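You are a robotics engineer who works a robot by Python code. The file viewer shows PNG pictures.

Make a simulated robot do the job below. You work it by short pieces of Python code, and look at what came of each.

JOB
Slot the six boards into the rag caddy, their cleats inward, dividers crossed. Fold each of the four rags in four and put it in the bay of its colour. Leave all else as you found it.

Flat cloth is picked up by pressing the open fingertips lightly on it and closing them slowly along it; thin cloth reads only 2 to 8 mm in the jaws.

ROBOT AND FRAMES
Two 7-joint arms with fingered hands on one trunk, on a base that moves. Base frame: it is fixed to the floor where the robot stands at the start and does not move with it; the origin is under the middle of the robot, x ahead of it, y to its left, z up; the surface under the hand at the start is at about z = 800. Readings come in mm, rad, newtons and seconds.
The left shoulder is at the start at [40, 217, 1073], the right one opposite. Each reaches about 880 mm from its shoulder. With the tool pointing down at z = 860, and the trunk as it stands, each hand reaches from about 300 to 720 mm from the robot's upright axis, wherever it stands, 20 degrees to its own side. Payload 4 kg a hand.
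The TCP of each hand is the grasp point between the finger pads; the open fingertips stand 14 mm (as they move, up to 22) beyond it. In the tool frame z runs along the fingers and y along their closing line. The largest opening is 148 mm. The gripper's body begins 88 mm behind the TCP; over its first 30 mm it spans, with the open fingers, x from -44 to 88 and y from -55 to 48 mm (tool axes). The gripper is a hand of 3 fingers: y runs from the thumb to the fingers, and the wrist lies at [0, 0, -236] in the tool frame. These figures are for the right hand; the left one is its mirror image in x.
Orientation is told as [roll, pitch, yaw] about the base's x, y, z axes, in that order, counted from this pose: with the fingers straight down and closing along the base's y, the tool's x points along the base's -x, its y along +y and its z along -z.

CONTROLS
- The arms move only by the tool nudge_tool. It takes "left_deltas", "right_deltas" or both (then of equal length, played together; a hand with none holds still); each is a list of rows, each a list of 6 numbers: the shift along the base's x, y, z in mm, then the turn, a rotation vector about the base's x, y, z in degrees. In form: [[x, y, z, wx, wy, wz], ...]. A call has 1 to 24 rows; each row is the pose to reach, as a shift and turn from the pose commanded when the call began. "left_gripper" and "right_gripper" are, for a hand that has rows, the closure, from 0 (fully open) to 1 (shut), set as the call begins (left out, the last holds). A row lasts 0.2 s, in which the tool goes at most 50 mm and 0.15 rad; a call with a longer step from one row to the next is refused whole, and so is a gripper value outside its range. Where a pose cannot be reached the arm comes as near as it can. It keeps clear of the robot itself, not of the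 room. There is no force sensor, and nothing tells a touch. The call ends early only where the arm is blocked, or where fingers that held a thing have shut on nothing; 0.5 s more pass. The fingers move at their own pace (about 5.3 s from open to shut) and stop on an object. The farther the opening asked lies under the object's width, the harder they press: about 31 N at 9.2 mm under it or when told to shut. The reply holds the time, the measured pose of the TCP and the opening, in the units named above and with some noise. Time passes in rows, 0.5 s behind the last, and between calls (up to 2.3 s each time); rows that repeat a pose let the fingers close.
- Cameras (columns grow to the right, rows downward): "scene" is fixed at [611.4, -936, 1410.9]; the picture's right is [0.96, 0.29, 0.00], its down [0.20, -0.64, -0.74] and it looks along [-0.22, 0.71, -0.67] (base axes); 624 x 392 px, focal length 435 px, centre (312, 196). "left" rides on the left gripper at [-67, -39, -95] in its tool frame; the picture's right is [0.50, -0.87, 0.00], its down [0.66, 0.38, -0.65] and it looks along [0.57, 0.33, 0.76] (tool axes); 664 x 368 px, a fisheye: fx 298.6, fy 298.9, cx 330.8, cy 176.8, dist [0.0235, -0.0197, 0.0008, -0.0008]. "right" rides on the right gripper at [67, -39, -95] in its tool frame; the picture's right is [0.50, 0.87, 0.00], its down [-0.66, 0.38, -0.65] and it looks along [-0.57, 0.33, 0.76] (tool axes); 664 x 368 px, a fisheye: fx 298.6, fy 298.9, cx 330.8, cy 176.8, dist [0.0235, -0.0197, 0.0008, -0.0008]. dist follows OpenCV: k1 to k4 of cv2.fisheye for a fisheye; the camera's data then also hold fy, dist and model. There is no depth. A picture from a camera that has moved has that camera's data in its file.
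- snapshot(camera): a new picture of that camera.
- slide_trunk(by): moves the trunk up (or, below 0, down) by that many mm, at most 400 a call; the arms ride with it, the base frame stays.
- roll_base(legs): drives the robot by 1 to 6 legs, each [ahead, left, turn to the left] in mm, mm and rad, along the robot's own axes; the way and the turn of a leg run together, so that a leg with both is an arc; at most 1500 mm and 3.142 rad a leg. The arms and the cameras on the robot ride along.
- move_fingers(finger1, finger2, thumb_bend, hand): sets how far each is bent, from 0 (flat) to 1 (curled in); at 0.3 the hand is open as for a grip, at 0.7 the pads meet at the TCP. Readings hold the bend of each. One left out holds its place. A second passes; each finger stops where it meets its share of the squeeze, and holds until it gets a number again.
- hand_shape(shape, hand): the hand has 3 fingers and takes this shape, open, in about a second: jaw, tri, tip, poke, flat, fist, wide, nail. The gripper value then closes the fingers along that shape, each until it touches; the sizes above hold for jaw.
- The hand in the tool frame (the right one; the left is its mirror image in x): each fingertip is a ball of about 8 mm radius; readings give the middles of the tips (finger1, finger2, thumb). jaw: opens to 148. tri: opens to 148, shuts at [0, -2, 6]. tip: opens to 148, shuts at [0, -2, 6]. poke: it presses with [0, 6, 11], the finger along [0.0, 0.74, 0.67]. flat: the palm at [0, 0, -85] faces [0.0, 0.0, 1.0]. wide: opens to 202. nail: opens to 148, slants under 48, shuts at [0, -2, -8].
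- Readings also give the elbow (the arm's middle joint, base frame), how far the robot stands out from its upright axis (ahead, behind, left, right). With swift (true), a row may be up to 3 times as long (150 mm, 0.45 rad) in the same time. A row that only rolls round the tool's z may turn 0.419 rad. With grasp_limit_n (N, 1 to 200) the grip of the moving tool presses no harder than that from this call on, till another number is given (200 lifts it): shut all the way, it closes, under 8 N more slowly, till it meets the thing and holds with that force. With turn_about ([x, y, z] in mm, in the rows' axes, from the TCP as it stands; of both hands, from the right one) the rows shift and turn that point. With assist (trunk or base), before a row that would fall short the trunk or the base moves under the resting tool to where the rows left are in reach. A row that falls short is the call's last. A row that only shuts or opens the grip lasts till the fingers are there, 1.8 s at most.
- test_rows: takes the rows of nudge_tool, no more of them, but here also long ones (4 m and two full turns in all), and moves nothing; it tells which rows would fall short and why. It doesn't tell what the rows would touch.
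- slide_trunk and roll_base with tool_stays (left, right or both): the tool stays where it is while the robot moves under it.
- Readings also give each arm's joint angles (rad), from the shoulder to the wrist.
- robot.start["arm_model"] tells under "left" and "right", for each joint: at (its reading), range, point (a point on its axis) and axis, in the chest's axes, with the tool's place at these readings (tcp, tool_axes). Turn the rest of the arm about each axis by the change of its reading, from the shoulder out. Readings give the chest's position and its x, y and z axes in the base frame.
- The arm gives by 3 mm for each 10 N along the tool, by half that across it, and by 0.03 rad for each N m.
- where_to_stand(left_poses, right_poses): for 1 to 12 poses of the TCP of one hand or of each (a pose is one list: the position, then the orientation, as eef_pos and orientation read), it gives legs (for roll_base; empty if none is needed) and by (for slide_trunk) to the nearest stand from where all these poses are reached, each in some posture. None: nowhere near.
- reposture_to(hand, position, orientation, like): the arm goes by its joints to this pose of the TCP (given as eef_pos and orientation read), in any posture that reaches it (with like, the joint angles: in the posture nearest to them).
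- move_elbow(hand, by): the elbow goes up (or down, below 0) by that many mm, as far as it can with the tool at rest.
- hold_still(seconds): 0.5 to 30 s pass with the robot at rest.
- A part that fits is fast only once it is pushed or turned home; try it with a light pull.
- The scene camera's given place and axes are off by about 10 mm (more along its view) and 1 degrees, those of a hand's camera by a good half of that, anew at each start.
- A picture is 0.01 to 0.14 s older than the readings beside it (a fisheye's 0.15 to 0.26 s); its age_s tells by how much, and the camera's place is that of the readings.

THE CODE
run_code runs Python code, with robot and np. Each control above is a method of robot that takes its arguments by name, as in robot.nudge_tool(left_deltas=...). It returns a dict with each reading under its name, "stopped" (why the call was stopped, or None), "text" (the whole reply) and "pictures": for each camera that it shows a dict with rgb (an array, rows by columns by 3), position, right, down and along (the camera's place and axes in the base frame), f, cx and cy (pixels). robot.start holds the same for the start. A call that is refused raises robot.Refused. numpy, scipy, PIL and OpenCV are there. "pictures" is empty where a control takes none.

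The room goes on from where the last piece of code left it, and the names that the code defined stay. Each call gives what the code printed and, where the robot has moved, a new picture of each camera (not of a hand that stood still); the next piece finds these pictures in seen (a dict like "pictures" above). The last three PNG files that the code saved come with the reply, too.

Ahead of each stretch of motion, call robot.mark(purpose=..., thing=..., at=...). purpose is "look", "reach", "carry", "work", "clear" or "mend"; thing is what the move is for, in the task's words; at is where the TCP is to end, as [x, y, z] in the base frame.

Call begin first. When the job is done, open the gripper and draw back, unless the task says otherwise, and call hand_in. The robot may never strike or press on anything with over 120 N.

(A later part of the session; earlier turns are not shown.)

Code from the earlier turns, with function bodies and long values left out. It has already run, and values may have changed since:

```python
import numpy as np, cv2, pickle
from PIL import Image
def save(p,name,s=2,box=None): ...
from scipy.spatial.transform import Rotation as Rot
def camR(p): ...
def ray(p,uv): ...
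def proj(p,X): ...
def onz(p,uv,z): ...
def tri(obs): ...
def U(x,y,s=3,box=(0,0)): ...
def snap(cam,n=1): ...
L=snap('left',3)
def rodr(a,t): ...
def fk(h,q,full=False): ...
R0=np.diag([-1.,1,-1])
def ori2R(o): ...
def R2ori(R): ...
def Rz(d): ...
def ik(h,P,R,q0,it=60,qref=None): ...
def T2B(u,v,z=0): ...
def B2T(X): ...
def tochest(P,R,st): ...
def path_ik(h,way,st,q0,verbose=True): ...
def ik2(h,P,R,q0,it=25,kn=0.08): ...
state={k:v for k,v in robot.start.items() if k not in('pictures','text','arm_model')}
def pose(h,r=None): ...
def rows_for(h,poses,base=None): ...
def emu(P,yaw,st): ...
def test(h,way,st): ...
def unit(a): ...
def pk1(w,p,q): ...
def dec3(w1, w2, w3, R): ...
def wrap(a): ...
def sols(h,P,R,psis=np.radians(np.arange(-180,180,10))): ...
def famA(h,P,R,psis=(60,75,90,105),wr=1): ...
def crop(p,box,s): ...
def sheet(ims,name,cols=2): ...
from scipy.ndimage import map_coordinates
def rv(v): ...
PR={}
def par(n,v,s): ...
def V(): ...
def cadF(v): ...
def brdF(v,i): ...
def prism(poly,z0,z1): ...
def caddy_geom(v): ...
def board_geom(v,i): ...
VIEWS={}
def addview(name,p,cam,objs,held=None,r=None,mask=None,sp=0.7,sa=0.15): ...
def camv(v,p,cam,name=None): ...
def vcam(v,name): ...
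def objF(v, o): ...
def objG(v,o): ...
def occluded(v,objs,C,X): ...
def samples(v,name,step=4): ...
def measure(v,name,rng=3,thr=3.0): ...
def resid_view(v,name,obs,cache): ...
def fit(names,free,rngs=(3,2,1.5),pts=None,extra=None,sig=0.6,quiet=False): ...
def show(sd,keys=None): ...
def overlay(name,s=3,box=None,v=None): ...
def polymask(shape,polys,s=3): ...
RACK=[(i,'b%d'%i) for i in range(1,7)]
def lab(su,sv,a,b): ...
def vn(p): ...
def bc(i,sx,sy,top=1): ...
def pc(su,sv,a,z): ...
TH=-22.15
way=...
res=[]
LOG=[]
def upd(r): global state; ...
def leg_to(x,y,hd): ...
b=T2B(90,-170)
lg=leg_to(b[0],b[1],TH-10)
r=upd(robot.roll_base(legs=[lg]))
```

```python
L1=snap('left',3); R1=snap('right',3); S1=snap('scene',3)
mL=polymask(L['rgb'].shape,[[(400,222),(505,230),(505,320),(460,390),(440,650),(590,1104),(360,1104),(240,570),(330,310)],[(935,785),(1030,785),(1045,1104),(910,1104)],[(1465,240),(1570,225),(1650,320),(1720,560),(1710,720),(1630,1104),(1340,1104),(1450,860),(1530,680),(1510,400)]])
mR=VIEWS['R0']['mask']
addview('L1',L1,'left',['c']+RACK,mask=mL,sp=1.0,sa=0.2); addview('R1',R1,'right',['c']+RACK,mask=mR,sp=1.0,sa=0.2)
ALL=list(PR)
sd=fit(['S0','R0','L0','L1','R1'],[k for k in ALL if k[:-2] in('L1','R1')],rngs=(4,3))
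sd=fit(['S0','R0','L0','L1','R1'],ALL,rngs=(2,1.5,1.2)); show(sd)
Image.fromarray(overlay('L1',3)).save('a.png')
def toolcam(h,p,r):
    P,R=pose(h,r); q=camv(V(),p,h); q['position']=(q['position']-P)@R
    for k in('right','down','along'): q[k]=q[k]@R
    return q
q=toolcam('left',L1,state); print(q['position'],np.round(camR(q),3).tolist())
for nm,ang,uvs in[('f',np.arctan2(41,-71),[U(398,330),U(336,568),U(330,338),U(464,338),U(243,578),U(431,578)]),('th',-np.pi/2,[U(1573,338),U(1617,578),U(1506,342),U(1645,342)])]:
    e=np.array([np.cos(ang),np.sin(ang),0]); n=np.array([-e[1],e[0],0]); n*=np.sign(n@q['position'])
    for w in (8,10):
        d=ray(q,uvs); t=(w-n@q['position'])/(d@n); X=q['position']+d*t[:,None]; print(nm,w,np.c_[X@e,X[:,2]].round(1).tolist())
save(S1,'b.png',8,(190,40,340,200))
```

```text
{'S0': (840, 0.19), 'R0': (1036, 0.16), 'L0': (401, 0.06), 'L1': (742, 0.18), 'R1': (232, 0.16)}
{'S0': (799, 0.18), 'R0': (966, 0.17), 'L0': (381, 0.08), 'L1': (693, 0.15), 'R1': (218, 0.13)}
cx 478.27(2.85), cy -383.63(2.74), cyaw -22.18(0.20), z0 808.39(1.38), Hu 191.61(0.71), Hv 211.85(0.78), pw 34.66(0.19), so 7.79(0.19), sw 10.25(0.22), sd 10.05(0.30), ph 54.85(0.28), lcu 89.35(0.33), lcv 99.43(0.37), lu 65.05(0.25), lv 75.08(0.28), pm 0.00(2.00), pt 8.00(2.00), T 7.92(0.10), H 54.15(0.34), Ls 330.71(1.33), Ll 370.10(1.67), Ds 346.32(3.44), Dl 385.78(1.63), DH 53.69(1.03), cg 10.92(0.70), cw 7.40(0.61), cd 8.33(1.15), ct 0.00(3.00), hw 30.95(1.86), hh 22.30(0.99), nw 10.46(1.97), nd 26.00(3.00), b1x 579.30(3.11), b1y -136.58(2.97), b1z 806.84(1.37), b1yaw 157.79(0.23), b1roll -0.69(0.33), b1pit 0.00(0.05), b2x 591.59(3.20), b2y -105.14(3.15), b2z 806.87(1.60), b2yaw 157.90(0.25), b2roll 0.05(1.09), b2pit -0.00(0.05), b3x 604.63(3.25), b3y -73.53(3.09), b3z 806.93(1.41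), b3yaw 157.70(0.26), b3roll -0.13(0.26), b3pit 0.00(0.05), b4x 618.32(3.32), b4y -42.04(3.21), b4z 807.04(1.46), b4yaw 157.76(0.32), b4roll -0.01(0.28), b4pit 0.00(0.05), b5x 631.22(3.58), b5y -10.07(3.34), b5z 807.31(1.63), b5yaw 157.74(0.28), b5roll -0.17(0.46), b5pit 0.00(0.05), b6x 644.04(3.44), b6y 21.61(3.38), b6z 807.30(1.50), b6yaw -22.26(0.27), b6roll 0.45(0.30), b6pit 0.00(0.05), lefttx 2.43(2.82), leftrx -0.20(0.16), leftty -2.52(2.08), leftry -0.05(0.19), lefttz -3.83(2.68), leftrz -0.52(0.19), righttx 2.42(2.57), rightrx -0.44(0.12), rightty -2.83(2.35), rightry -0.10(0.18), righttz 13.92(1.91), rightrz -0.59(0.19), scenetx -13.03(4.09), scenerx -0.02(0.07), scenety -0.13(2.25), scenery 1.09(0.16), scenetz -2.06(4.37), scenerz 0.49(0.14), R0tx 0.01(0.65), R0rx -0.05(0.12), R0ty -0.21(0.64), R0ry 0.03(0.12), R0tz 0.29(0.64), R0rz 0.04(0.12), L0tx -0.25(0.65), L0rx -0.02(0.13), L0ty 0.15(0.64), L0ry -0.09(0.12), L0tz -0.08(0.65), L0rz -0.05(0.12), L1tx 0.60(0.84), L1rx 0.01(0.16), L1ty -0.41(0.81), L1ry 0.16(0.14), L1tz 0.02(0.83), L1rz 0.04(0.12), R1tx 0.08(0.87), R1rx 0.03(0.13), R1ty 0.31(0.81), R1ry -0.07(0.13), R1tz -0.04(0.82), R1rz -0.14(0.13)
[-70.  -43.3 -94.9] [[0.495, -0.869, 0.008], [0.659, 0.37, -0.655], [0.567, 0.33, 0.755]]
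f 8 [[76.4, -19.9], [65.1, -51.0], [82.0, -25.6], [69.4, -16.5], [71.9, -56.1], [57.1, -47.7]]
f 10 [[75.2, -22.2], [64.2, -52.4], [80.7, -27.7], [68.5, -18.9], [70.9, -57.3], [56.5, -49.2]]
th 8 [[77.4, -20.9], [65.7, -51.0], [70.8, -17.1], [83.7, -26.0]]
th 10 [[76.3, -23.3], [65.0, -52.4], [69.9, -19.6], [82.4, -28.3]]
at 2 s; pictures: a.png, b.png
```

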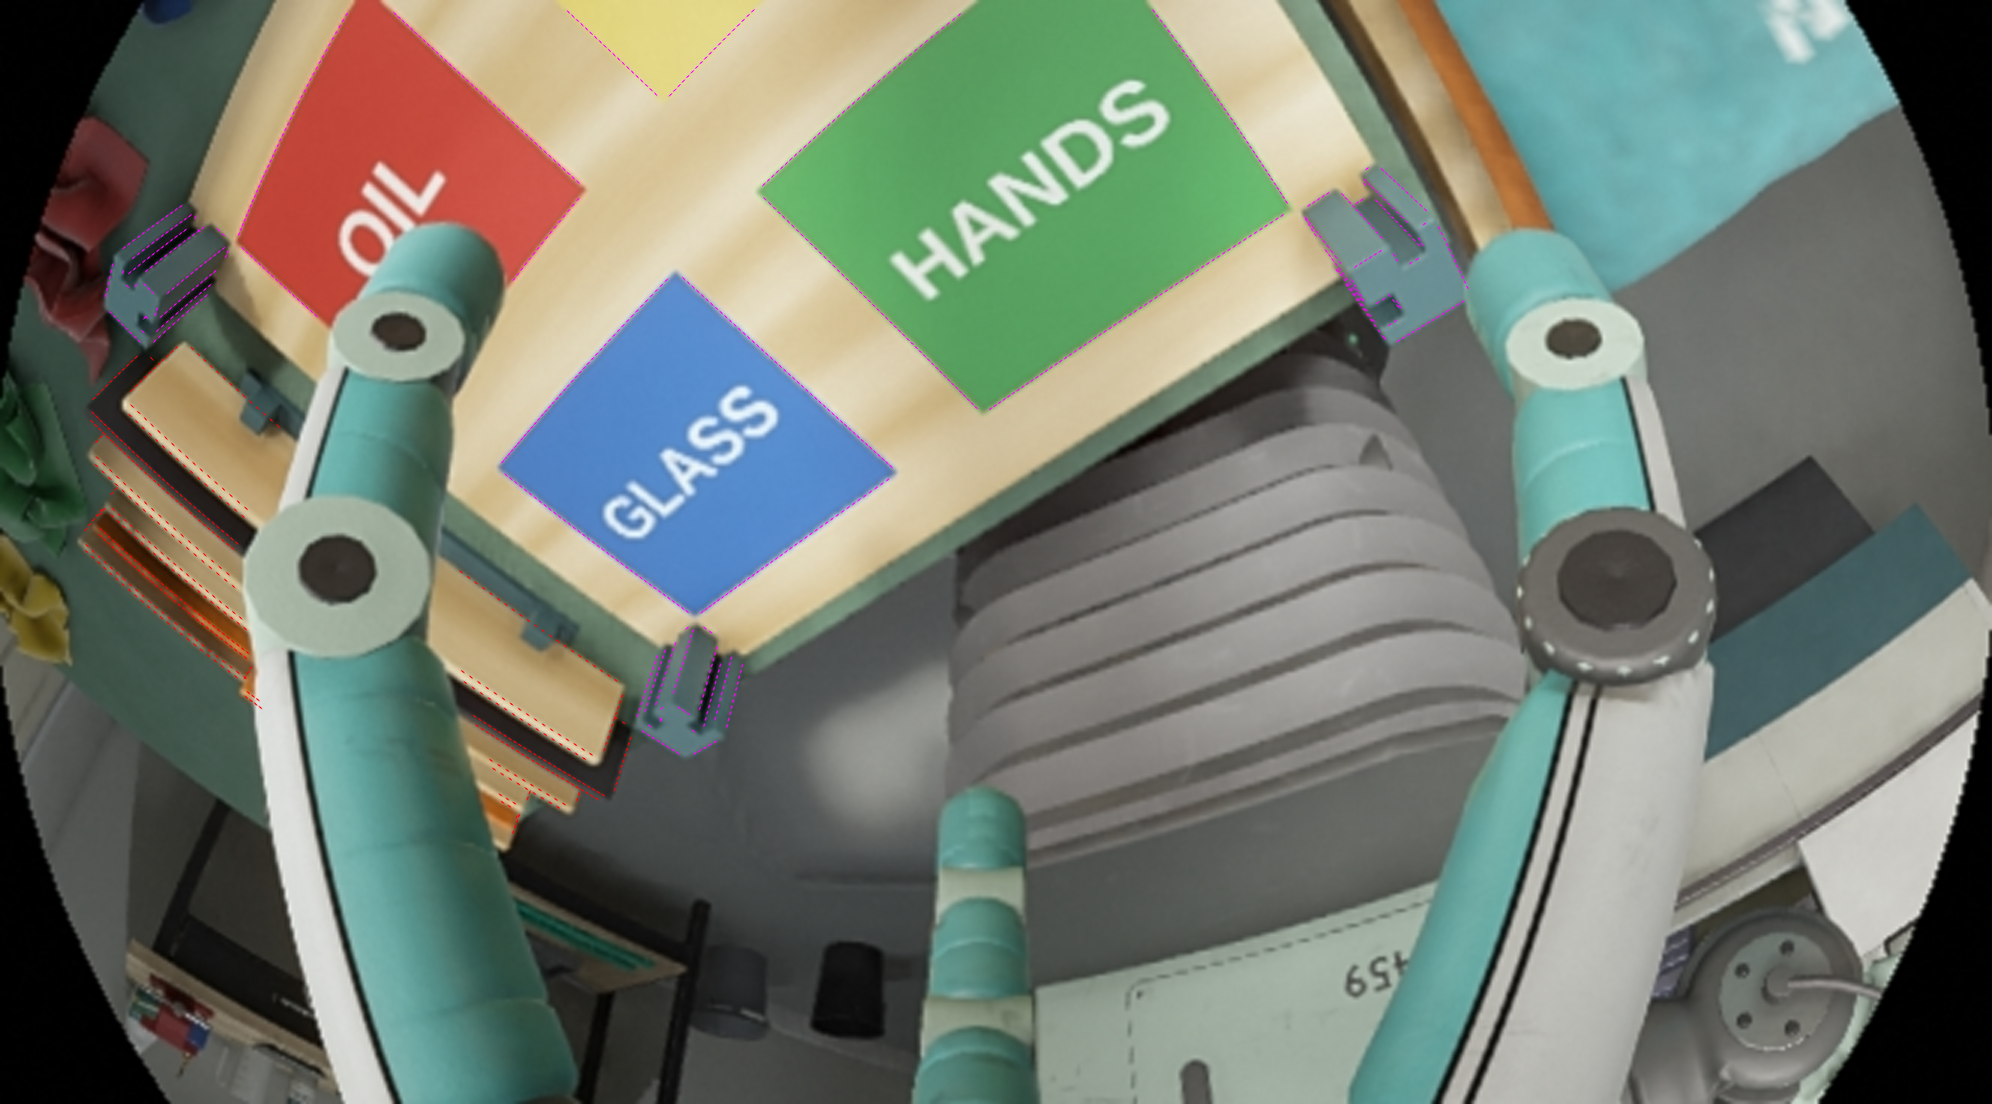

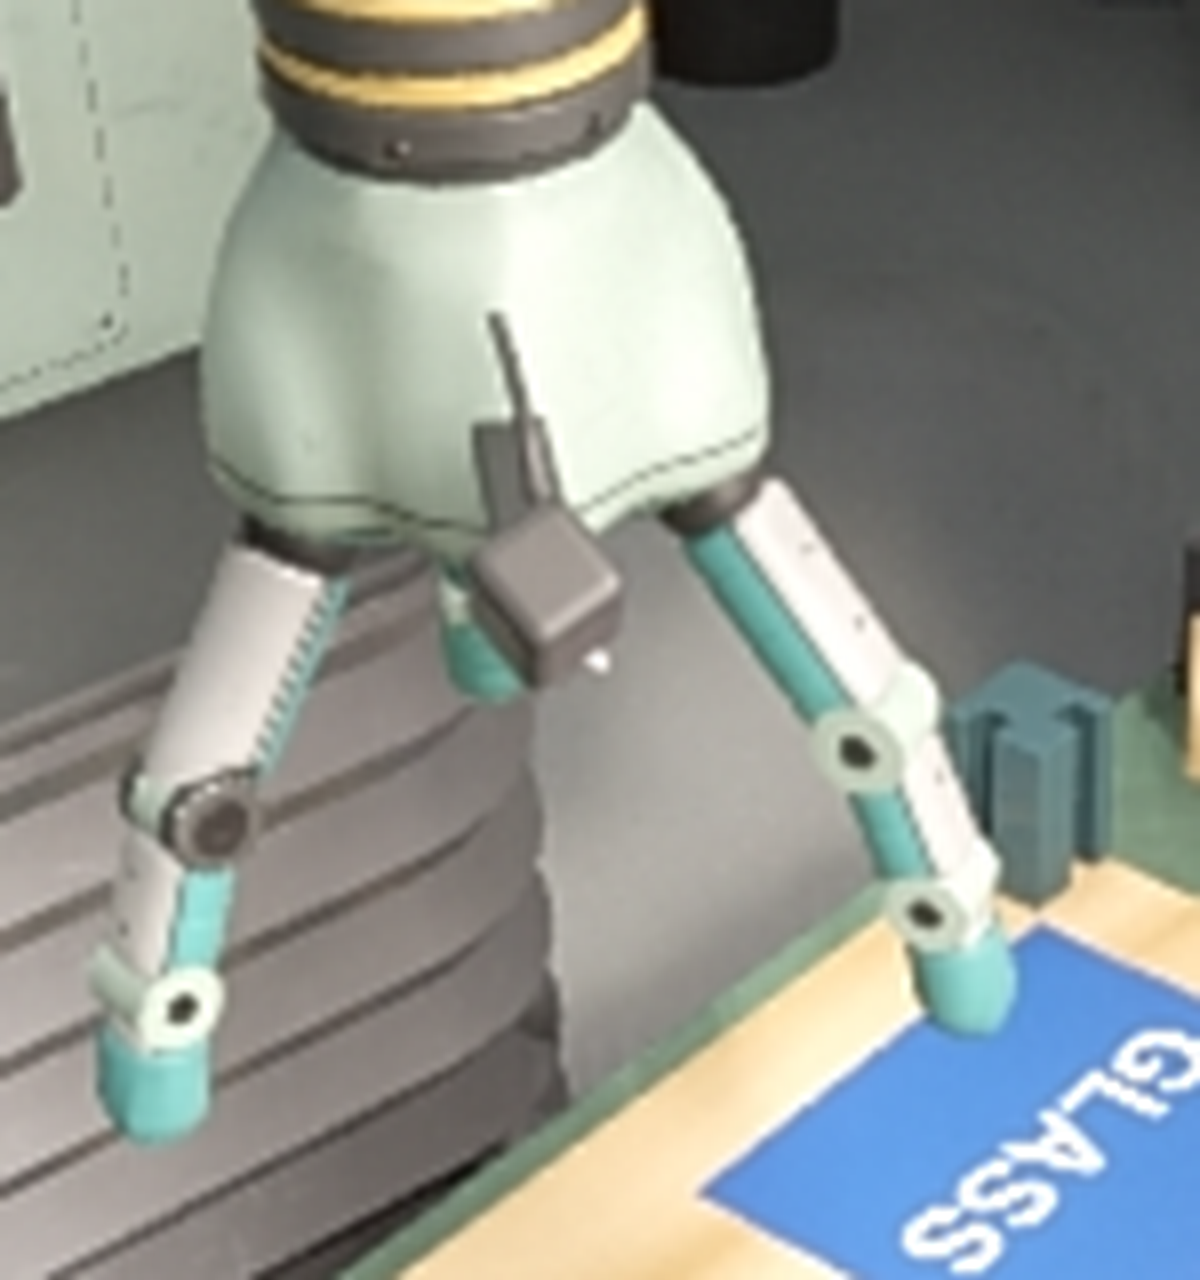

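```python
from scipy.spatial.transform import Slerp
def dense(ps,round_=40):
    # polyline through poses with rounded corners; returns positions, rotations
    P=np.array([p for p,r in ps],float); Q=Rot.from_matrix(np.array([r for p,r in ps]))
    seg=np.maximum(np.linalg.norm(np.diff(P,axis=0),axis=1),(Q[1:]*Q[:-1].inv()).magnitude()*330)+1e-6
    return P,Q,seg
def plan(paths,vmax=46,acc=20,round_=25):
    # paths: {hand:[(P,R),...]} same count, first = present
    D={h:dense(p) for h,p in paths.items()}
    seg=np.max([d[2] for d in D.values()],axis=0); s=np.r_[0,np.cumsum(seg)]; Ltot=s[-1]
    n=1
    while True:
        st=np.minimum(vmax,np.minimum(np.arange(1,n+1),np.arange(n,0,-1))*acc)
        if st.sum()>=Ltot: break
        n+=1
    ss=np.cumsum(st)/st.sum()*Ltot; out={}
    for h,(P,Q,_) in D.items():
        sl=Slerp(s,Q); o=[]
        for x in ss:
            w=min(round_,x,Ltot-x); xs=np.clip(x+np.linspace(-w,w,9),0,Ltot)
            p=np.stack([np.interp(xs,s,P[:,k]) for k in range(3)],1).mean(0)
            o.append((p,sl(xs).mean().as_matrix()))
        out[h]=o
    return out
def go(left=None,right=None,lg=None,rg=None,vmax=46,acc=20,round_=25,hold=0,dry=False,**kw):
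    paths={h:[pose(h)]+list(w) for h,w in(('left',left),('right',right)) if w is not None}
    pl=plan(paths,vmax,acc,round_)
    for h in pl: pl[h]+= [pl[h][-1]]*hold
    n=len(next(iter(pl.values()))); base={h:pose(h) for h in pl}
    if dry:
        idx=sorted(set(np.round(np.linspace(0,n-1,min(n,24))).astype(int)))
        t=robot.test_rows(**{h+'_deltas':rows_for(h,[pl[h][i] for i in idx]) for h in pl})['text']; print(n,'rows;',t); return t
    k=0; nch=(n+23)//24; size=-(-n//nch)
    while k<n:
        a={h+'_deltas':rows_for(h,pl[h][k:k+size],base[h]) for h in pl}
        if k==0:
            if lg is not None: a['left_gripper']=float(lg)
            if rg is not None: a['right_gripper']=float(rg)
        r=upd(robot.nudge_tool(**a,**kw)); k+=size
        if r.get('stopped') or 'short' in r['text']: print(r['text']); break
        base={h:pl[h][min(k,n)-1] for h in pl}
    for h in pl:
        P,R=pose(h); e=pl[h][-1]
        print(h,'rows',n,'T',B2T(P),'err',(P-e[0]),np.degrees(Rot.from_matrix(R@e[1].T).as_rotvec()).round(2).tolist(),'gap',state[h+'_finger_gap'],'q',np.round(state[h+'_joint angles'],2).tolist())
    return r
def TP(u,v,z,yaw=0): return (T2B(u,v,z),Rz(TH+yaw)@R0)
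def mark(purpose,thing,P): robot.mark(purpose=purpose,thing=thing,at=[round(float(x),1) for x in P])
w=[TP(600,-20,965,0)]
go(left=w,dry=True)
mark('reach','first wall board',T2B(631,93,855))
r=go(left=w,lg=0.80); print(r['text'])
```

```text
8 rows; every row is in reach
left fingertips at the last pose, as now bent (base frame): [[629.0, -231.0, 960.0], [498.0, -178.0, 960.0], [517.0, -318.0, 960.0]]
left rows 8 T [598.6 -17.7 966.3] err [-0.5  2.6  1.3] [-0.11, -0.27, -0.02] gap 27.6 q [1.99, 0.78, -1.75, 1.81, -1.91, 1.97, -1.04]
time: 5.4
left_eef_pos: [547.7, -242.1, 966.3]
left_orientation: [0.0, -0.005, -0.387]
left_finger_gap: 27.6
left_shape: jaw
left_bend: [0.62, 0.62, 0.63]
left_fingertips: [[-18.7, 10.6, 6.5], [19.3, 10.4, 5.9], [-0.3, -23.0, 6.0]]
left_joint angles: [1.988, 0.78, -1.749, 1.808, -1.913, 1.972, -1.04]
left_elbow: [514.0, 38.0, 1182.0]
right_eef_pos: [105.5, -773.4, 998.7]
right_orientation: [0.002, 0.002, -0.559]
right_finger_gap: 147.8
right_shape: jaw
right_bend: [0.3, 0.3, 0.3]
right_fingertips: [[71.0, 40.3, 6.3], [-70.7, 40.6, 6.1], [-0.5, -82.0, 5.3]]
right_joint angles: [-0.169, 2.283, 0.038, 1.838, -1.344, 1.494, 1.374]
right_elbow: [-146.0, -663.0, 1304.0]
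left joints allow a turn about the tool's z of: [1.92, -4.538]
trunk travel left (down, up): [-243.0, 263.0]
robot x, y, heading: [23.9, -184.1, -0.563]
stands out: [580.0, 280.0, 520.0, 570.0]
chest position: [23.8, -190.2, 1072.5]
chest axes: [[0.8483, -0.5295, -0.0036], [0.5295, 0.8483, 0.0006], [0.0027, -0.0025, 1.0]]
at 5 s; pictures: scene, left
```

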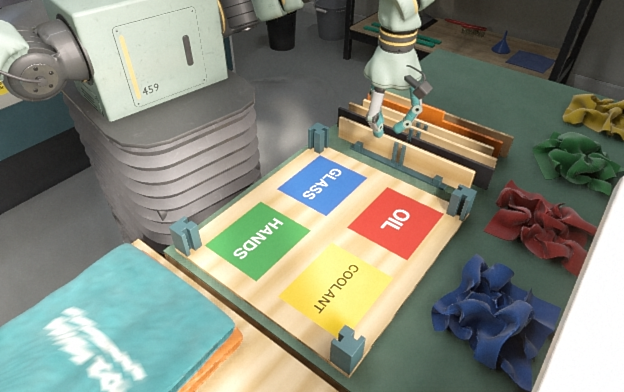

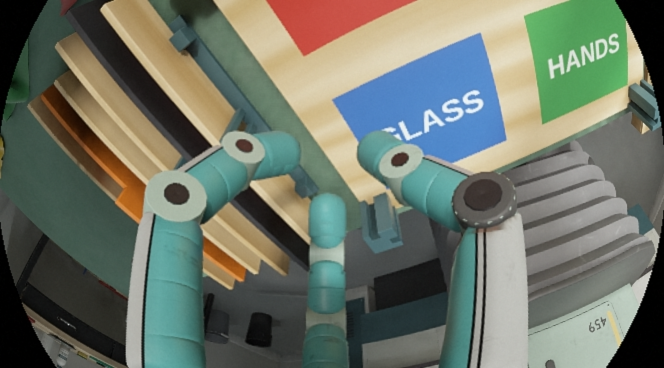

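```python
L2=snap('left',3); S2=snap('scene',3)
q=toolcam('left',L2,state)
for nm,ang,uvs in[('f',np.arctan2(41,-71),[(244,146),(177,194)]),('th',-np.pi/2,[(400,159),(481,195)])]:
    e=np.array([np.cos(ang),np.sin(ang),0]); n=np.array([-e[1],e[0],0]); n*=np.sign(n@q['position'])
    for w in (9,):
        d=ray(q,uvs); t=(w-n@q['position'])/(d@n); X=q['position']+d*t[:,None]; print(nm,w,np.c_[X@e,X[:,2]].round(1).tolist())
def fchain(tip):
    r=np.hypot(tip[0],tip[1]); e=np.array([tip[0],tip[1],0])/r; a=(r-22)/60
    pts_=[(r,tip[2]),(r+np.interp(a,[-.3,0,1],[7,4,-6]),tip[2]-26.5),(np.interp(a,[-.3,0,0.5,1],[40,47,60,65]),np.interp(a,[-.3,0,0.5,1],[-42,-43,-46,-52])),(35,-98)]
    return np.array([e*p[0]+[0,0,p[1]] for p in pts_])
def fmask(h,p,r,grow=3):
    q=toolcam(h,p,r); m=np.zeros(p['rgb'].shape[:2],np.uint8)
    for tip in r[h+'_fingertips']:
        ch=fchain(tip)
        for k in range(3):
            for t in np.linspace(0,1,14):
                X=ch[k]+(ch[k+1]-ch[k])*t; rad=np.interp(k+t,[0,.5,1,1.5,2,2.3,3],[8.5,9,11,10,13,11.5,12]); d=X-q['position']; D=np.linalg.norm(d); d/=D
                a=unit(np.cross(d,[0,0,1.])); b=np.cross(d,a); th=np.linspace(0,2*np.pi,16)[:,None]
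                uv=proj(q,X+(a*np.cos(th)+b*np.sin(th))*rad*1.03); cv2.fillConvexPoly(m,np.round(uv).astype(np.int32),1)
    return cv2.dilate(m,np.ones((2*grow+1,2*grow+1),np.uint8))>0
m=fmask('left',L2,state)
addview('L2',L2,'left',['c']+RACK,mask=m)
for n in('L0','R0'):
    for a in'xyz': PR[n+'t'+a][2]=2; PR[n+'r'+a][2]=0.25
ALL=list(PR); NV=['S0','R0','L0','L1','R1','L2']
sd=fit(['L2'],[k for k in ALL if k[:-2] in('L2',)],rngs=(4,3))
sd=fit(NV,ALL,rngs=(2,1.5,1.2)); show(sd)
im=overlay('L2',3); mm=cv2.resize(m.astype(np.uint8),None,fx=3,fy=3,interpolation=cv2.INTER_NEAREST); cs,_=cv2.findContours(mm,cv2.RETR_LIST,cv2.CHAIN_APPROX_NONE); cv2.drawContours(im,cs,-1,(255,255,0),1)
Image.fromarray(im).save('a.png')
```

```text
f 9 [[36.3, -14.8], [48.6, -44.6]]
th 9 [[33.7, -19.6], [51.7, -45.6]]
{'L2': (857, 0.12)}
{'S0': (796, 0.18), 'R0': (964, 0.15), 'L0': (379, 0.1), 'L1': (693, 0.14), 'R1': (215, 0.13), 'L2': (851, 0.08)}
cx 478.11(2.74), cy -381.93(2.71), cyaw -22.07(0.19), z0 808.22(1.37), Hu 191.92(0.67), Hv 212.14(0.73), pw 34.69(0.17), so 7.88(0.17), sw 10.17(0.20), sd 9.98(0.27), ph 55.01(0.25), lcu 89.47(0.31), lcv 99.60(0.34), lu 65.14(0.23), lv 75.22(0.26), pm 0.00(2.00), pt 8.00(2.00), T 8.09(0.08), H 54.20(0.32), Ls 331.10(1.21), Ll 371.09(1.44), Ds 347.00(1.84), Dl 385.57(1.51), DH 53.08(1.00), cg 11.26(0.62), cw 7.17(0.40), cd 8.31(0.49), ct 0.00(3.00), hw 31.00(0.91), hh 22.23(0.33), nw 9.94(1.84), nd 26.89(2.69), b1x 578.78(2.97), b1y -134.52(2.92), b1z 806.87(1.36), b1yaw 157.84(0.20), b1roll -0.63(0.23), b1pit 0.01(0.04), b2x 590.17(3.05), b2y -104.76(3.06), b2z 808.05(1.56), b2yaw 157.91(0.20), b2roll 2.08(0.93), b2pit -0.02(0.05), b3x 604.51(3.09), b3y -70.90(3.03), b3z 806.55(1.38), b3yaw 157.82(0.21), b3roll -0.28(0.26), b3pit 0.01(0.05), b4x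 617.58(3.15), b4y -38.93(3.10), b4z 806.48(1.39), b4yaw 157.88(0.22), b4roll -0.17(0.28), b4pit 0.00(0.05), b5x 630.74(3.23), b5y -7.15(3.20), b5z 807.58(1.57), b5yaw 157.89(0.22), b5roll -0.01(0.45), b5pit 0.01(0.05), b6x 643.50(3.27), b6y 25.13(3.27), b6z 806.53(1.42), b6yaw -22.12(0.23), b6roll 0.45(0.29), b6pit -0.00(0.05), lefttx 2.41(2.87), leftrx -0.25(0.12), leftty -2.60(2.20), leftry 0.01(0.16), lefttz -3.05(2.46), leftrz -0.61(0.18), righttx 2.64(2.74), rightrx -0.38(0.16), rightty -2.07(2.42), rightry -0.06(0.20), righttz 12.90(2.22), rightrz -0.71(0.21), scenetx -11.68(3.79), scenerx -0.02(0.06), scenety -1.13(2.23), scenery 1.01(0.15), scenetz -1.97(3.97), scenerz 0.43(0.13), R0tx 0.90(1.43), R0rx -0.10(0.16), R0ty -0.49(1.29), R0ry 0.07(0.16), R0tz 1.41(1.26), R0rz 0.09(0.16), L0tx -1.63(1.12), L0rx -0.02(0.18), L0ty 1.76(1.10), L0ry -0.13(0.13), L0tz -0.58(1.00), L0rz -0.09(0.12), L1tx 0.11(0.80), L1rx 0.04(0.12), L1ty 0.58(0.72), L1ry 0.14(0.11), L1tz -0.20(0.70), L1rz 0.03(0.11), R1tx -0.12(0.94), R1rx 0.02(0.16), R1ty 0.04(0.92), R1ry -0.05(0.16), R1tz 0.16(0.92), R1rz -0.14(0.15), L2tx 0.19(0.60), L2rx -0.03(0.11), L2ty -0.55(0.59), L2ry -0.03(0.11), L2tz 0.11(0.58), L2rz -0.02(0.11)
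at 5 s; pictures: a.png
```

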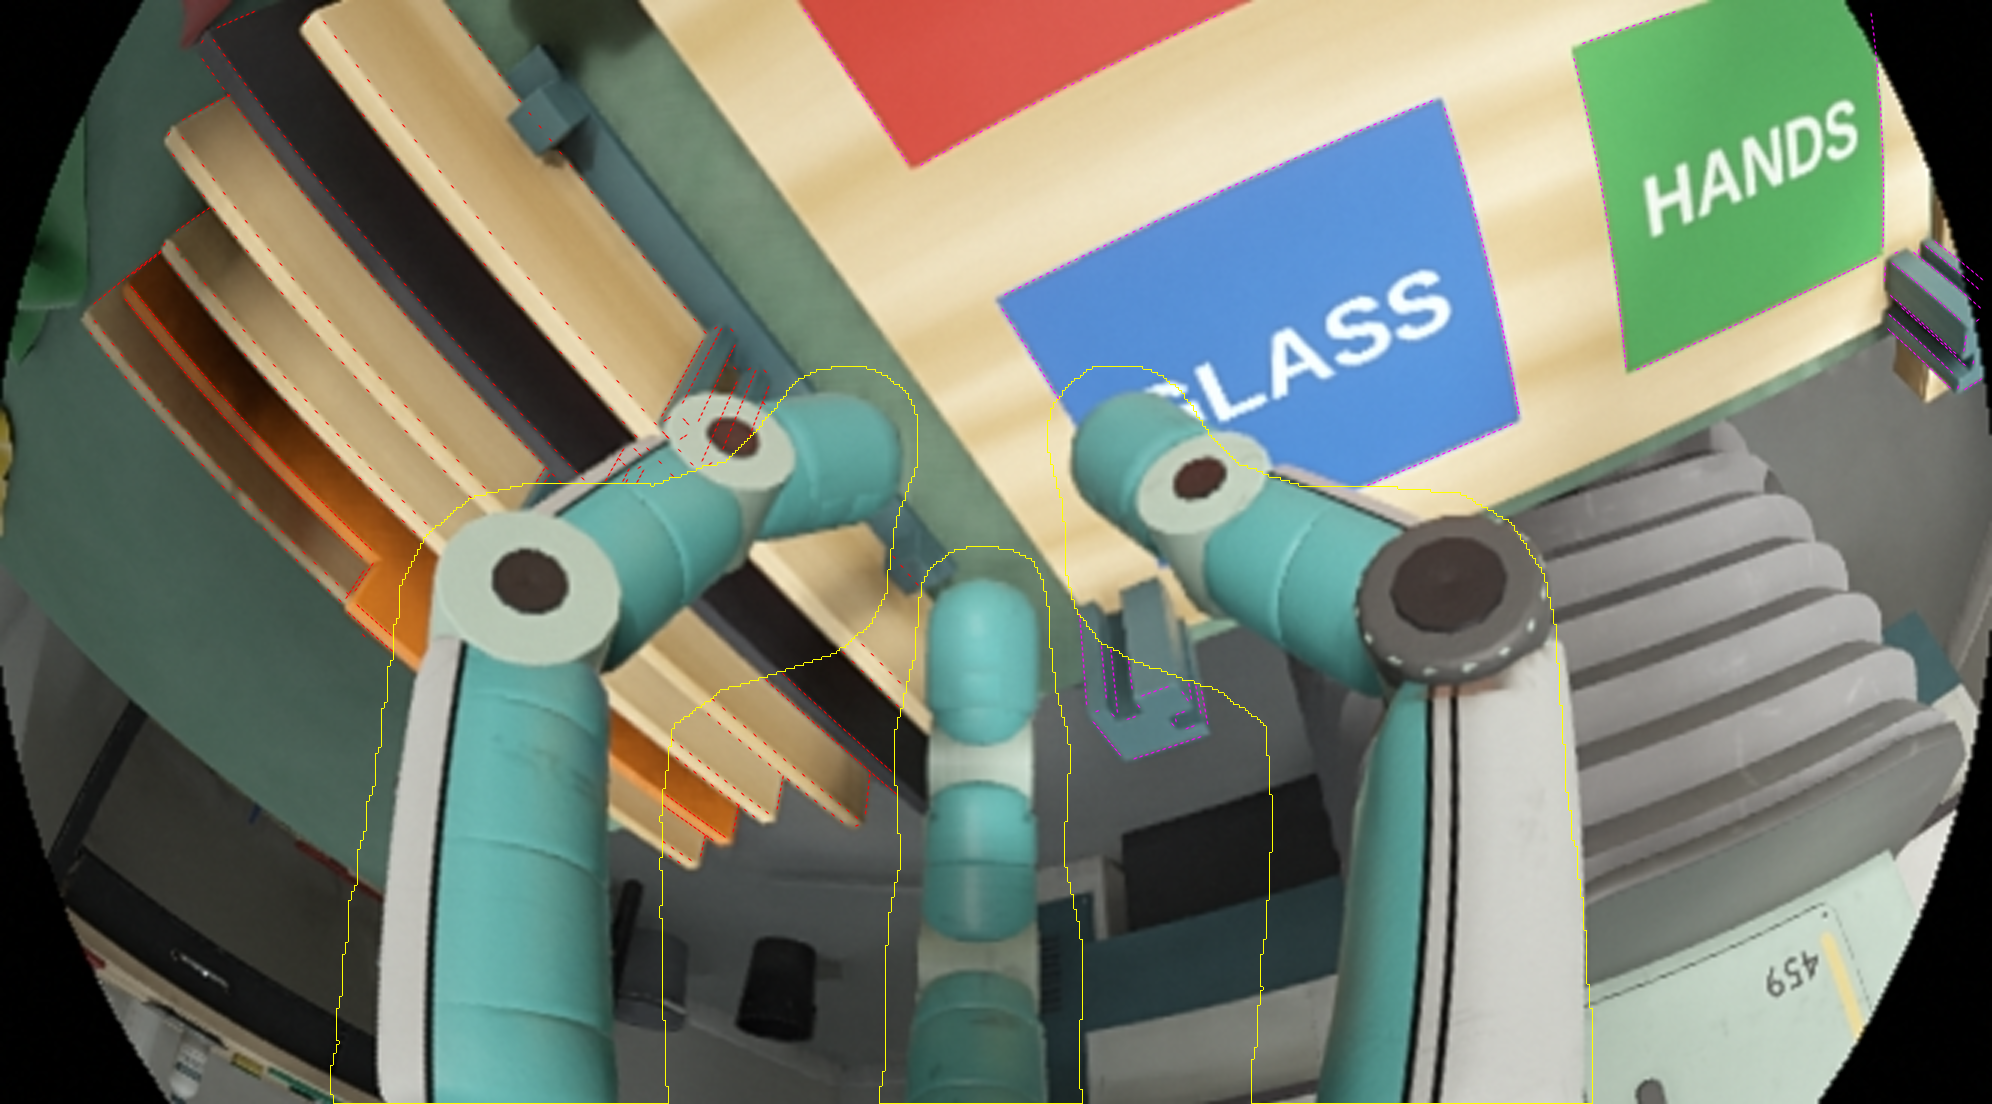

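```python
par('tipr',8,0.7); par('tipz',0,0.7)
def tipcirc(v,name,k,ang):
    w=VIEWS[name]; h=w['cam']; P,R=pose(h,w['r']); q=camv(v,w['p'],h)
    tip=np.array(w['r'][h+'_fingertips'][k],float); r=np.hypot(*tip[:2]); e=np.array([tip[0]/r,tip[1]/r,0])
    a_=np.radians(np.interp(r,[22,82],[28,-12])); axd=R@(np.array([0,0,1.])*np.cos(a_)-e*np.sin(a_))
    X=P+R@tip+axd*v['tipz']; d=X-q['position']; D=np.linalg.norm(d); d/=D
    a=unit(axd-d*(axd@d)); b=np.cross(d,a); rr=v['tipr']/np.sqrt(1-(v['tipr']/D)**2)
    return proj(q,X+(a*np.cos(ang)[:,None]+b*np.sin(ang)[:,None])*rr),proj(q,X)[0]
def tipmeas(v,name,rng=7):
    out=[];img=VIEWS[name]['img']; ang=np.radians(np.arange(-80,81,16))
    for k in range(3):
        uv,c=tipcirc(v,name,k,ang); nr=uv-c; nr/=np.linalg.norm(nr,axis=1,keepdims=True); s=np.arange(-rng,rng+.01,.25)
        G=uv[:,None]+nr[:,None]*s[None,:,None]
        I=np.stack([map_coordinates(img[...,c_],[G[...,1],G[...,0]],order=1,mode='nearest') for c_ in range(3)],-1)
        g=np.linalg.norm(I[:,4:]-I[:,:-4],axis=-1); j=g.argmax(1); ok=g.max(1)>8
        out.append((name,k,ang[ok],(uv+nr*s[2:-2][j][:,None])[ok],nr[ok]))
    return out
def tipres(v,TM):
    r=[((tipcirc(v,n,k,a)[0]-uv)*nr).sum(1) for n,k,a,uv,nr in TM if len(a)]
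    r=np.concatenate(r); return np.arcsinh(r/1.0)*0.5
TV=['L1','L2','R0','R1']
ims=[]
for it in range(2):
    TM=sum([tipmeas(V(),n,(14,4)[it]) for n in TV],[])
    sd=fit(NV,list(PR),rngs=(1.5,),extra=lambda v:tipres(v,TM))
show(sd,[k for k in sd if k[:4] in('left','righ','scen','tipr','tipz')]+['cx','cy','z0','cyaw','Hu','Hv'])
for n in TV[:3]:
    for k in range(3):
        uv,c=tipcirc(V(),n,k,np.radians(np.arange(-180,180,10))); b=(int(c[0])-35,int(c[1])-35,int(c[0])+35,int(c[1])+35); im=crop(VIEWS[n]['p'],b,7).copy()
        for x in uv: cv2.circle(im,tuple(((x-b[:2]+.5)*7).astype(int).tolist()),2,(255,0,0),-1)
        ims.append(im)
sheet(ims,'a.png',3)
```

```text
{'S0': (809, 0.19), 'R0': (983, 0.16), 'L0': (386, 0.11), 'L1': (703, 0.14), 'R1': (220, 0.14), 'L2': (858, 0.08)}
{'S0': (810, 0.19), 'R0': (984, 0.16), 'L0': (384, 0.11), 'L1': (704, 0.15), 'R1': (221, 0.14), 'L2': (857, 0.08)}
lefttx 1.83(0.35), leftrx -0.24(0.11), leftty -5.16(0.42), leftry 0.13(0.12), lefttz -1.07(0.54), leftrz -0.69(0.11), righttx 0.92(0.41), rightrx -0.31(0.14), rightty -1.04(0.42), rightry 0.08(0.15), righttz 18.12(0.38), rightrz -0.89(0.11), scenetx -8.75(1.37), scenerx -0.02(0.06), scenety 1.18(1.10), scenery 0.89(0.09), scenetz 1.10(1.38), scenerz 0.30(0.07), tipr 8.66(0.19), tipz -1.10(0.49), cx 479.45(0.57), cy -382.32(0.60), z0 806.00(0.75), cyaw -21.89(0.09), Hu 191.40(0.35), Hv 211.59(0.38)
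at 5 s; pictures: a.png
```

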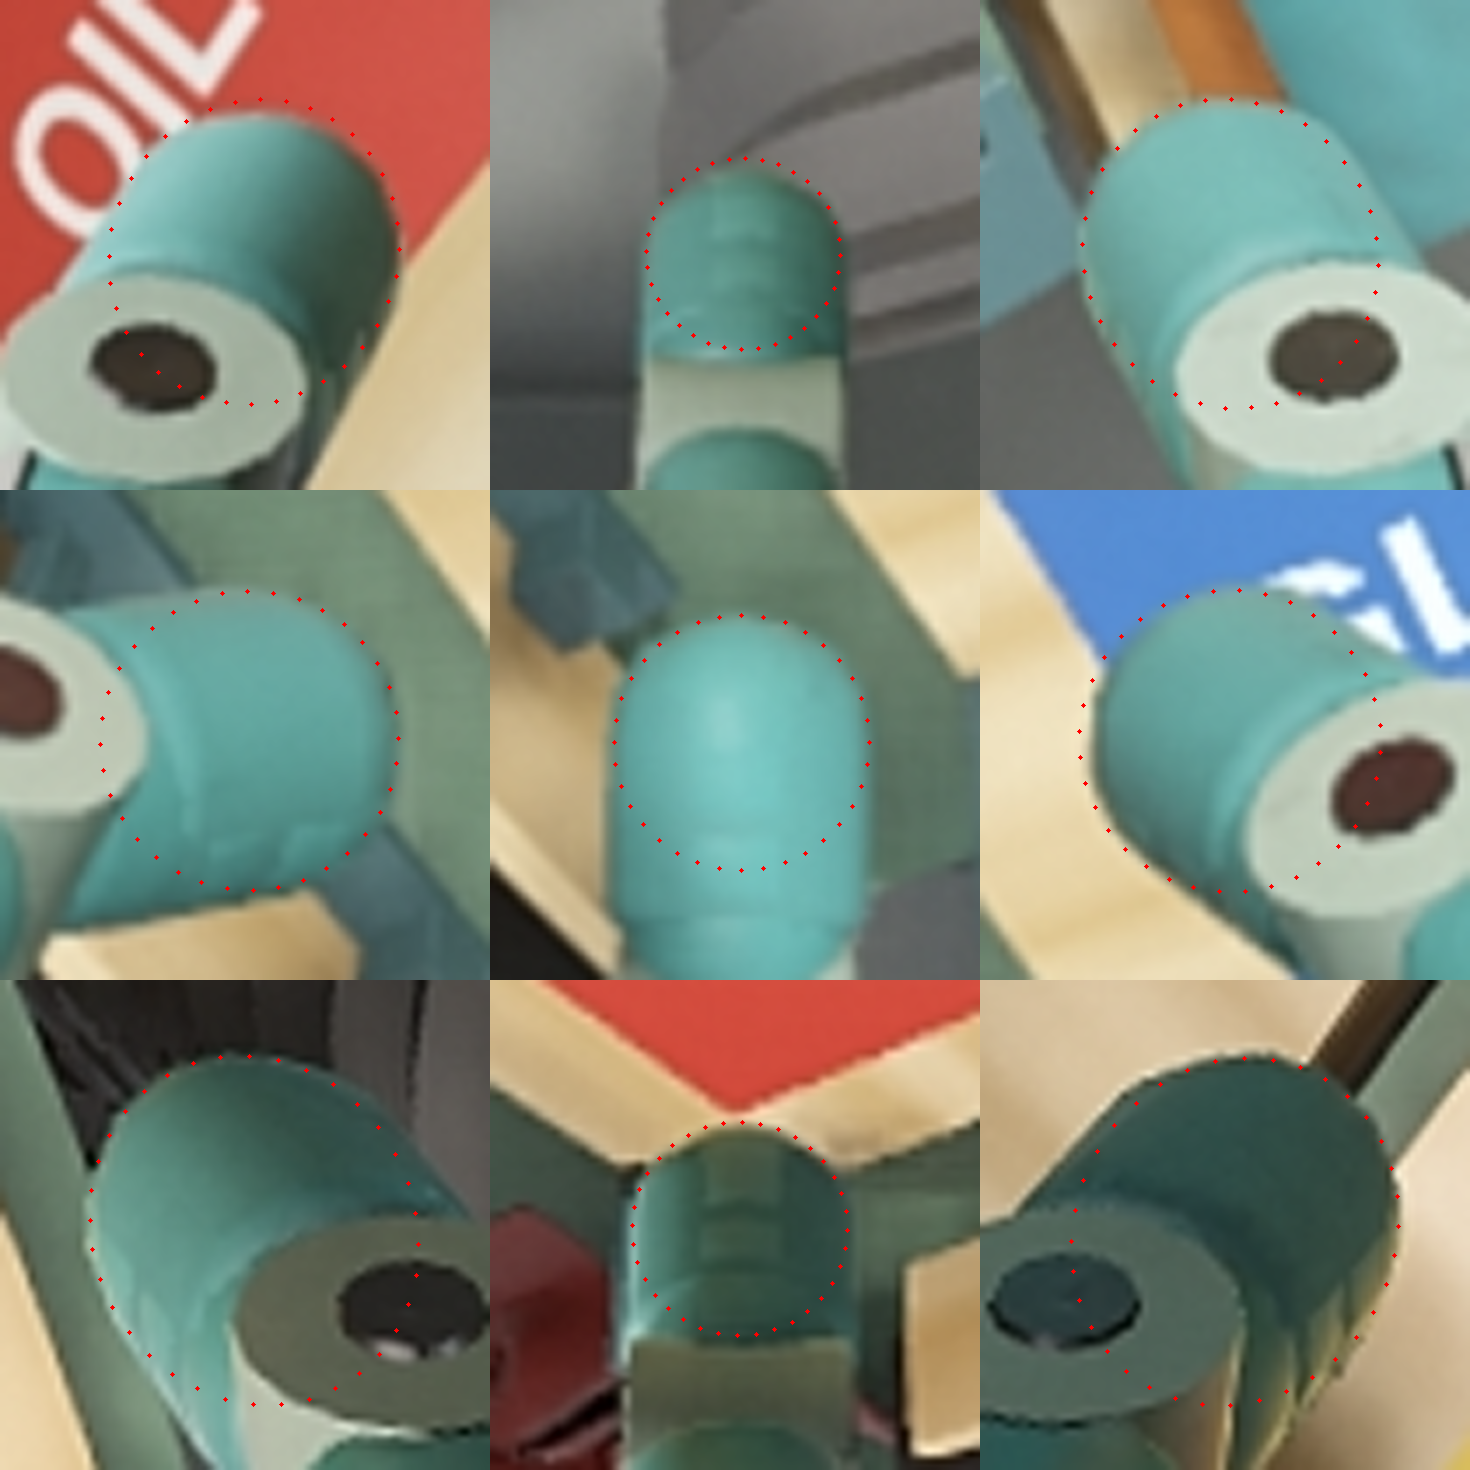

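```python
show(sd,[k for k in sd if k[0]=='b' or k in('T','H','Ls','Ll','Ds','Dl','DH','ph','sw','so','pw','sd')])
def fchain(tip):
    r=np.hypot(tip[0],tip[1]); e=np.array([tip[0],tip[1],0])/r
    pts_=[(r,tip[2]-.5),(r+np.interp(r,[8,22,50,82],[16,13,4,-6]),tip[2]-np.interp(r,[8,22,50,82],[20,22,26,26])),(np.interp(r,[8,22,50,82],[45,50,59,65]),np.interp(r,[8,22,50,82],[-42,-44,-47,-51])),(32,-100)]
    return np.array([e*p[0]+[0,0,p[1]] for p in pts_])
def fmask(h,p,r,grow=2):
    q=toolcam(h,p,r); m=np.zeros(p['rgb'].shape[:2],np.uint8)
    for tip in r[h+'_fingertips']:
        ch=fchain(tip)
        for k in range(3):
            for t in np.linspace(0,1,14):
                X=ch[k]+(ch[k+1]-ch[k])*t; rad=np.interp(k+t,[0,.6,1,1.4,1.7,2,2.2,3],[8.7,9,11,9.5,9.5,12,10,10]); d=X-q['position']; D=np.linalg.norm(d); d/=D
                a=unit(np.cross(d,[0,0,1.])); b=np.cross(d,a); th=np.linspace(0,2*np.pi,16)[:,None]
                uv=proj(q,X+(a*np.cos(th)+b*np.sin(th))*rad*1.03); cv2.fillConvexPoly(m,np.round(uv).astype(np.int32),1)
    m=cv2.dilate(m,np.ones((2*grow+1,2*grow+1),np.uint8))>0
    yy,xx=np.mgrid[:m.shape[0],:m.shape[1]]
    return m|(np.hypot(xx-p['cx'],yy-p['cy'])>322)
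def grasp_pose(i,yaw,off,depth=11,yc=-5,dz=0):
    v=V(); P,R=brdF(v,i); top=(v['DH'] if i in(2,5) else v['H'])+dz
    by=v['b%dyaw'%i]; y=TH+yaw; y=y+((by-y+90)%180-90); Rt=Rz(y)@R0
    X=P+R@np.array([0,0,top-depth])
    return X-Rt@np.array([off,yc,6.]),Rt
G=grasp_pose(1,0,45); print(B2T(G[0]),np.degrees(R2ori(G[1])))
mark('reach','first wall board',G[0])
r=go(left=[(G[0]+[0,0,34],G[1])],lg=0.83)
L3=snap('left',2); addview('L3',L3,'left',['c']+RACK,mask=fmask('left',L3,state))
VIEWS['L2']['mask']=fmask('left',L2,VIEWS['L2']['r'])
def ownp(n): return [n+a+b for a in'tr' for b in'xyz']
fit(['L3'],ownp('L3'),rngs=(4,3))
NV.append('L3'); sd=fit(NV,list(PR),rngs=(2,1.5),extra=lambda v:tipres(v,TM))
show(sd,ownp('L3')+['b1x','b1y','b1z','b1yaw','b1roll','T','H','Ls','Hu','Hv','z0'])
print(state['left_fingertips'],B2T(grasp_pose(1,0,45)[0]))
def omask(name,s=3):
    im=overlay(name,s); m=VIEWS[name]['mask']; mm=cv2.resize(m.astype(np.uint8),None,fx=s,fy=s,interpolation=cv2.INTER_NEAREST); cs,_=cv2.findContours(mm,cv2.RETR_LIST,cv2.CHAIN_APPROX_NONE); cv2.drawContours(im,cs,-1,(255,255,0),1); return im
Image.fromarray(omask('L3')).save('a.png')
```

```text
pw 34.60(0.14), so 7.86(0.16), sw 10.15(0.19), sd 9.95(0.26), ph 54.85(0.18), T 8.08(0.07), H 54.01(0.26), Ls 330.21(0.71), Ll 369.96(0.89), Ds 345.99(1.46), Dl 384.50(0.96), DH 52.65(0.94), b1x 579.09(0.78), b1y -135.28(0.88), b1z 804.69(0.78), b1yaw 158.02(0.11), b1roll -0.59(0.23), b1pit 0.01(0.04), b2x 590.31(0.93), b2y -105.66(1.19), b2z 806.17(1.19), b2yaw 158.09(0.12), b2roll 2.20(0.91), b2pit -0.02(0.05), b3x 604.56(0.89), b3y -71.80(1.01), b3z 804.47(0.84), b3yaw 157.99(0.12), b3roll -0.28(0.25), b3pit 0.01(0.05), b4x 617.43(0.95), b4y -39.88(1.09), b4z 804.39(0.86), b4yaw 158.05(0.14), b4roll -0.17(0.28), b4pit 0.00(0.05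), b5x 630.45(1.08), b5y -8.29(1.24), b5z 805.77(1.22), b5yaw 158.06(0.15), b5roll 0.06(0.43), b5pit 0.01(0.05), b6x 643.05(1.06), b6y 23.97(1.30), b6z 804.52(0.93), b6yaw -21.95(0.16), b6roll 0.45(0.29), b6pit -0.01(0.05)
[632.3  97.7 853.7] [  0.   0. -22.]
left rows 5 T [632.5  98.4 887.4] err [ 0.4  0.6 -0.3] [-0.18, 0.32, -0.19] gap 23.8 q [1.88, 1.0, -1.86, 1.72, -1.99, 1.84, -1.29]
{'L3': (869, 0.15)}
{'S0': (814, 0.2), 'R0': (989, 0.18), 'L0': (395, 0.11), 'L1': (705, 0.15), 'R1': (222, 0.13), 'L2': (918, 0.1), 'L3': (860, 0.1)}
L3tx -0.21(0.51), L3ty 0.15(0.46), L3tz 0.25(0.45), L3rx -0.01(0.09), L3ry 0.01(0.09), L3rz 0.03(0.08), b1x 578.91(0.58), b1y -135.88(0.65), b1z 804.96(0.70), b1yaw 158.00(0.09), b1roll -0.28(0.13), T 7.93(0.04), H 53.85(0.22), Ls 329.94(0.61), Hu 191.34(0.30), Hv 211.53(0.32), z0 806.03(0.68)
[[-16.8, 9.7, 6.8], [18.3, 9.7, 6.5], [-0.5, -21.2, 5.7]] [632.4  97.3 853.8]
at 7 s; pictures: scene, left, a.png
```

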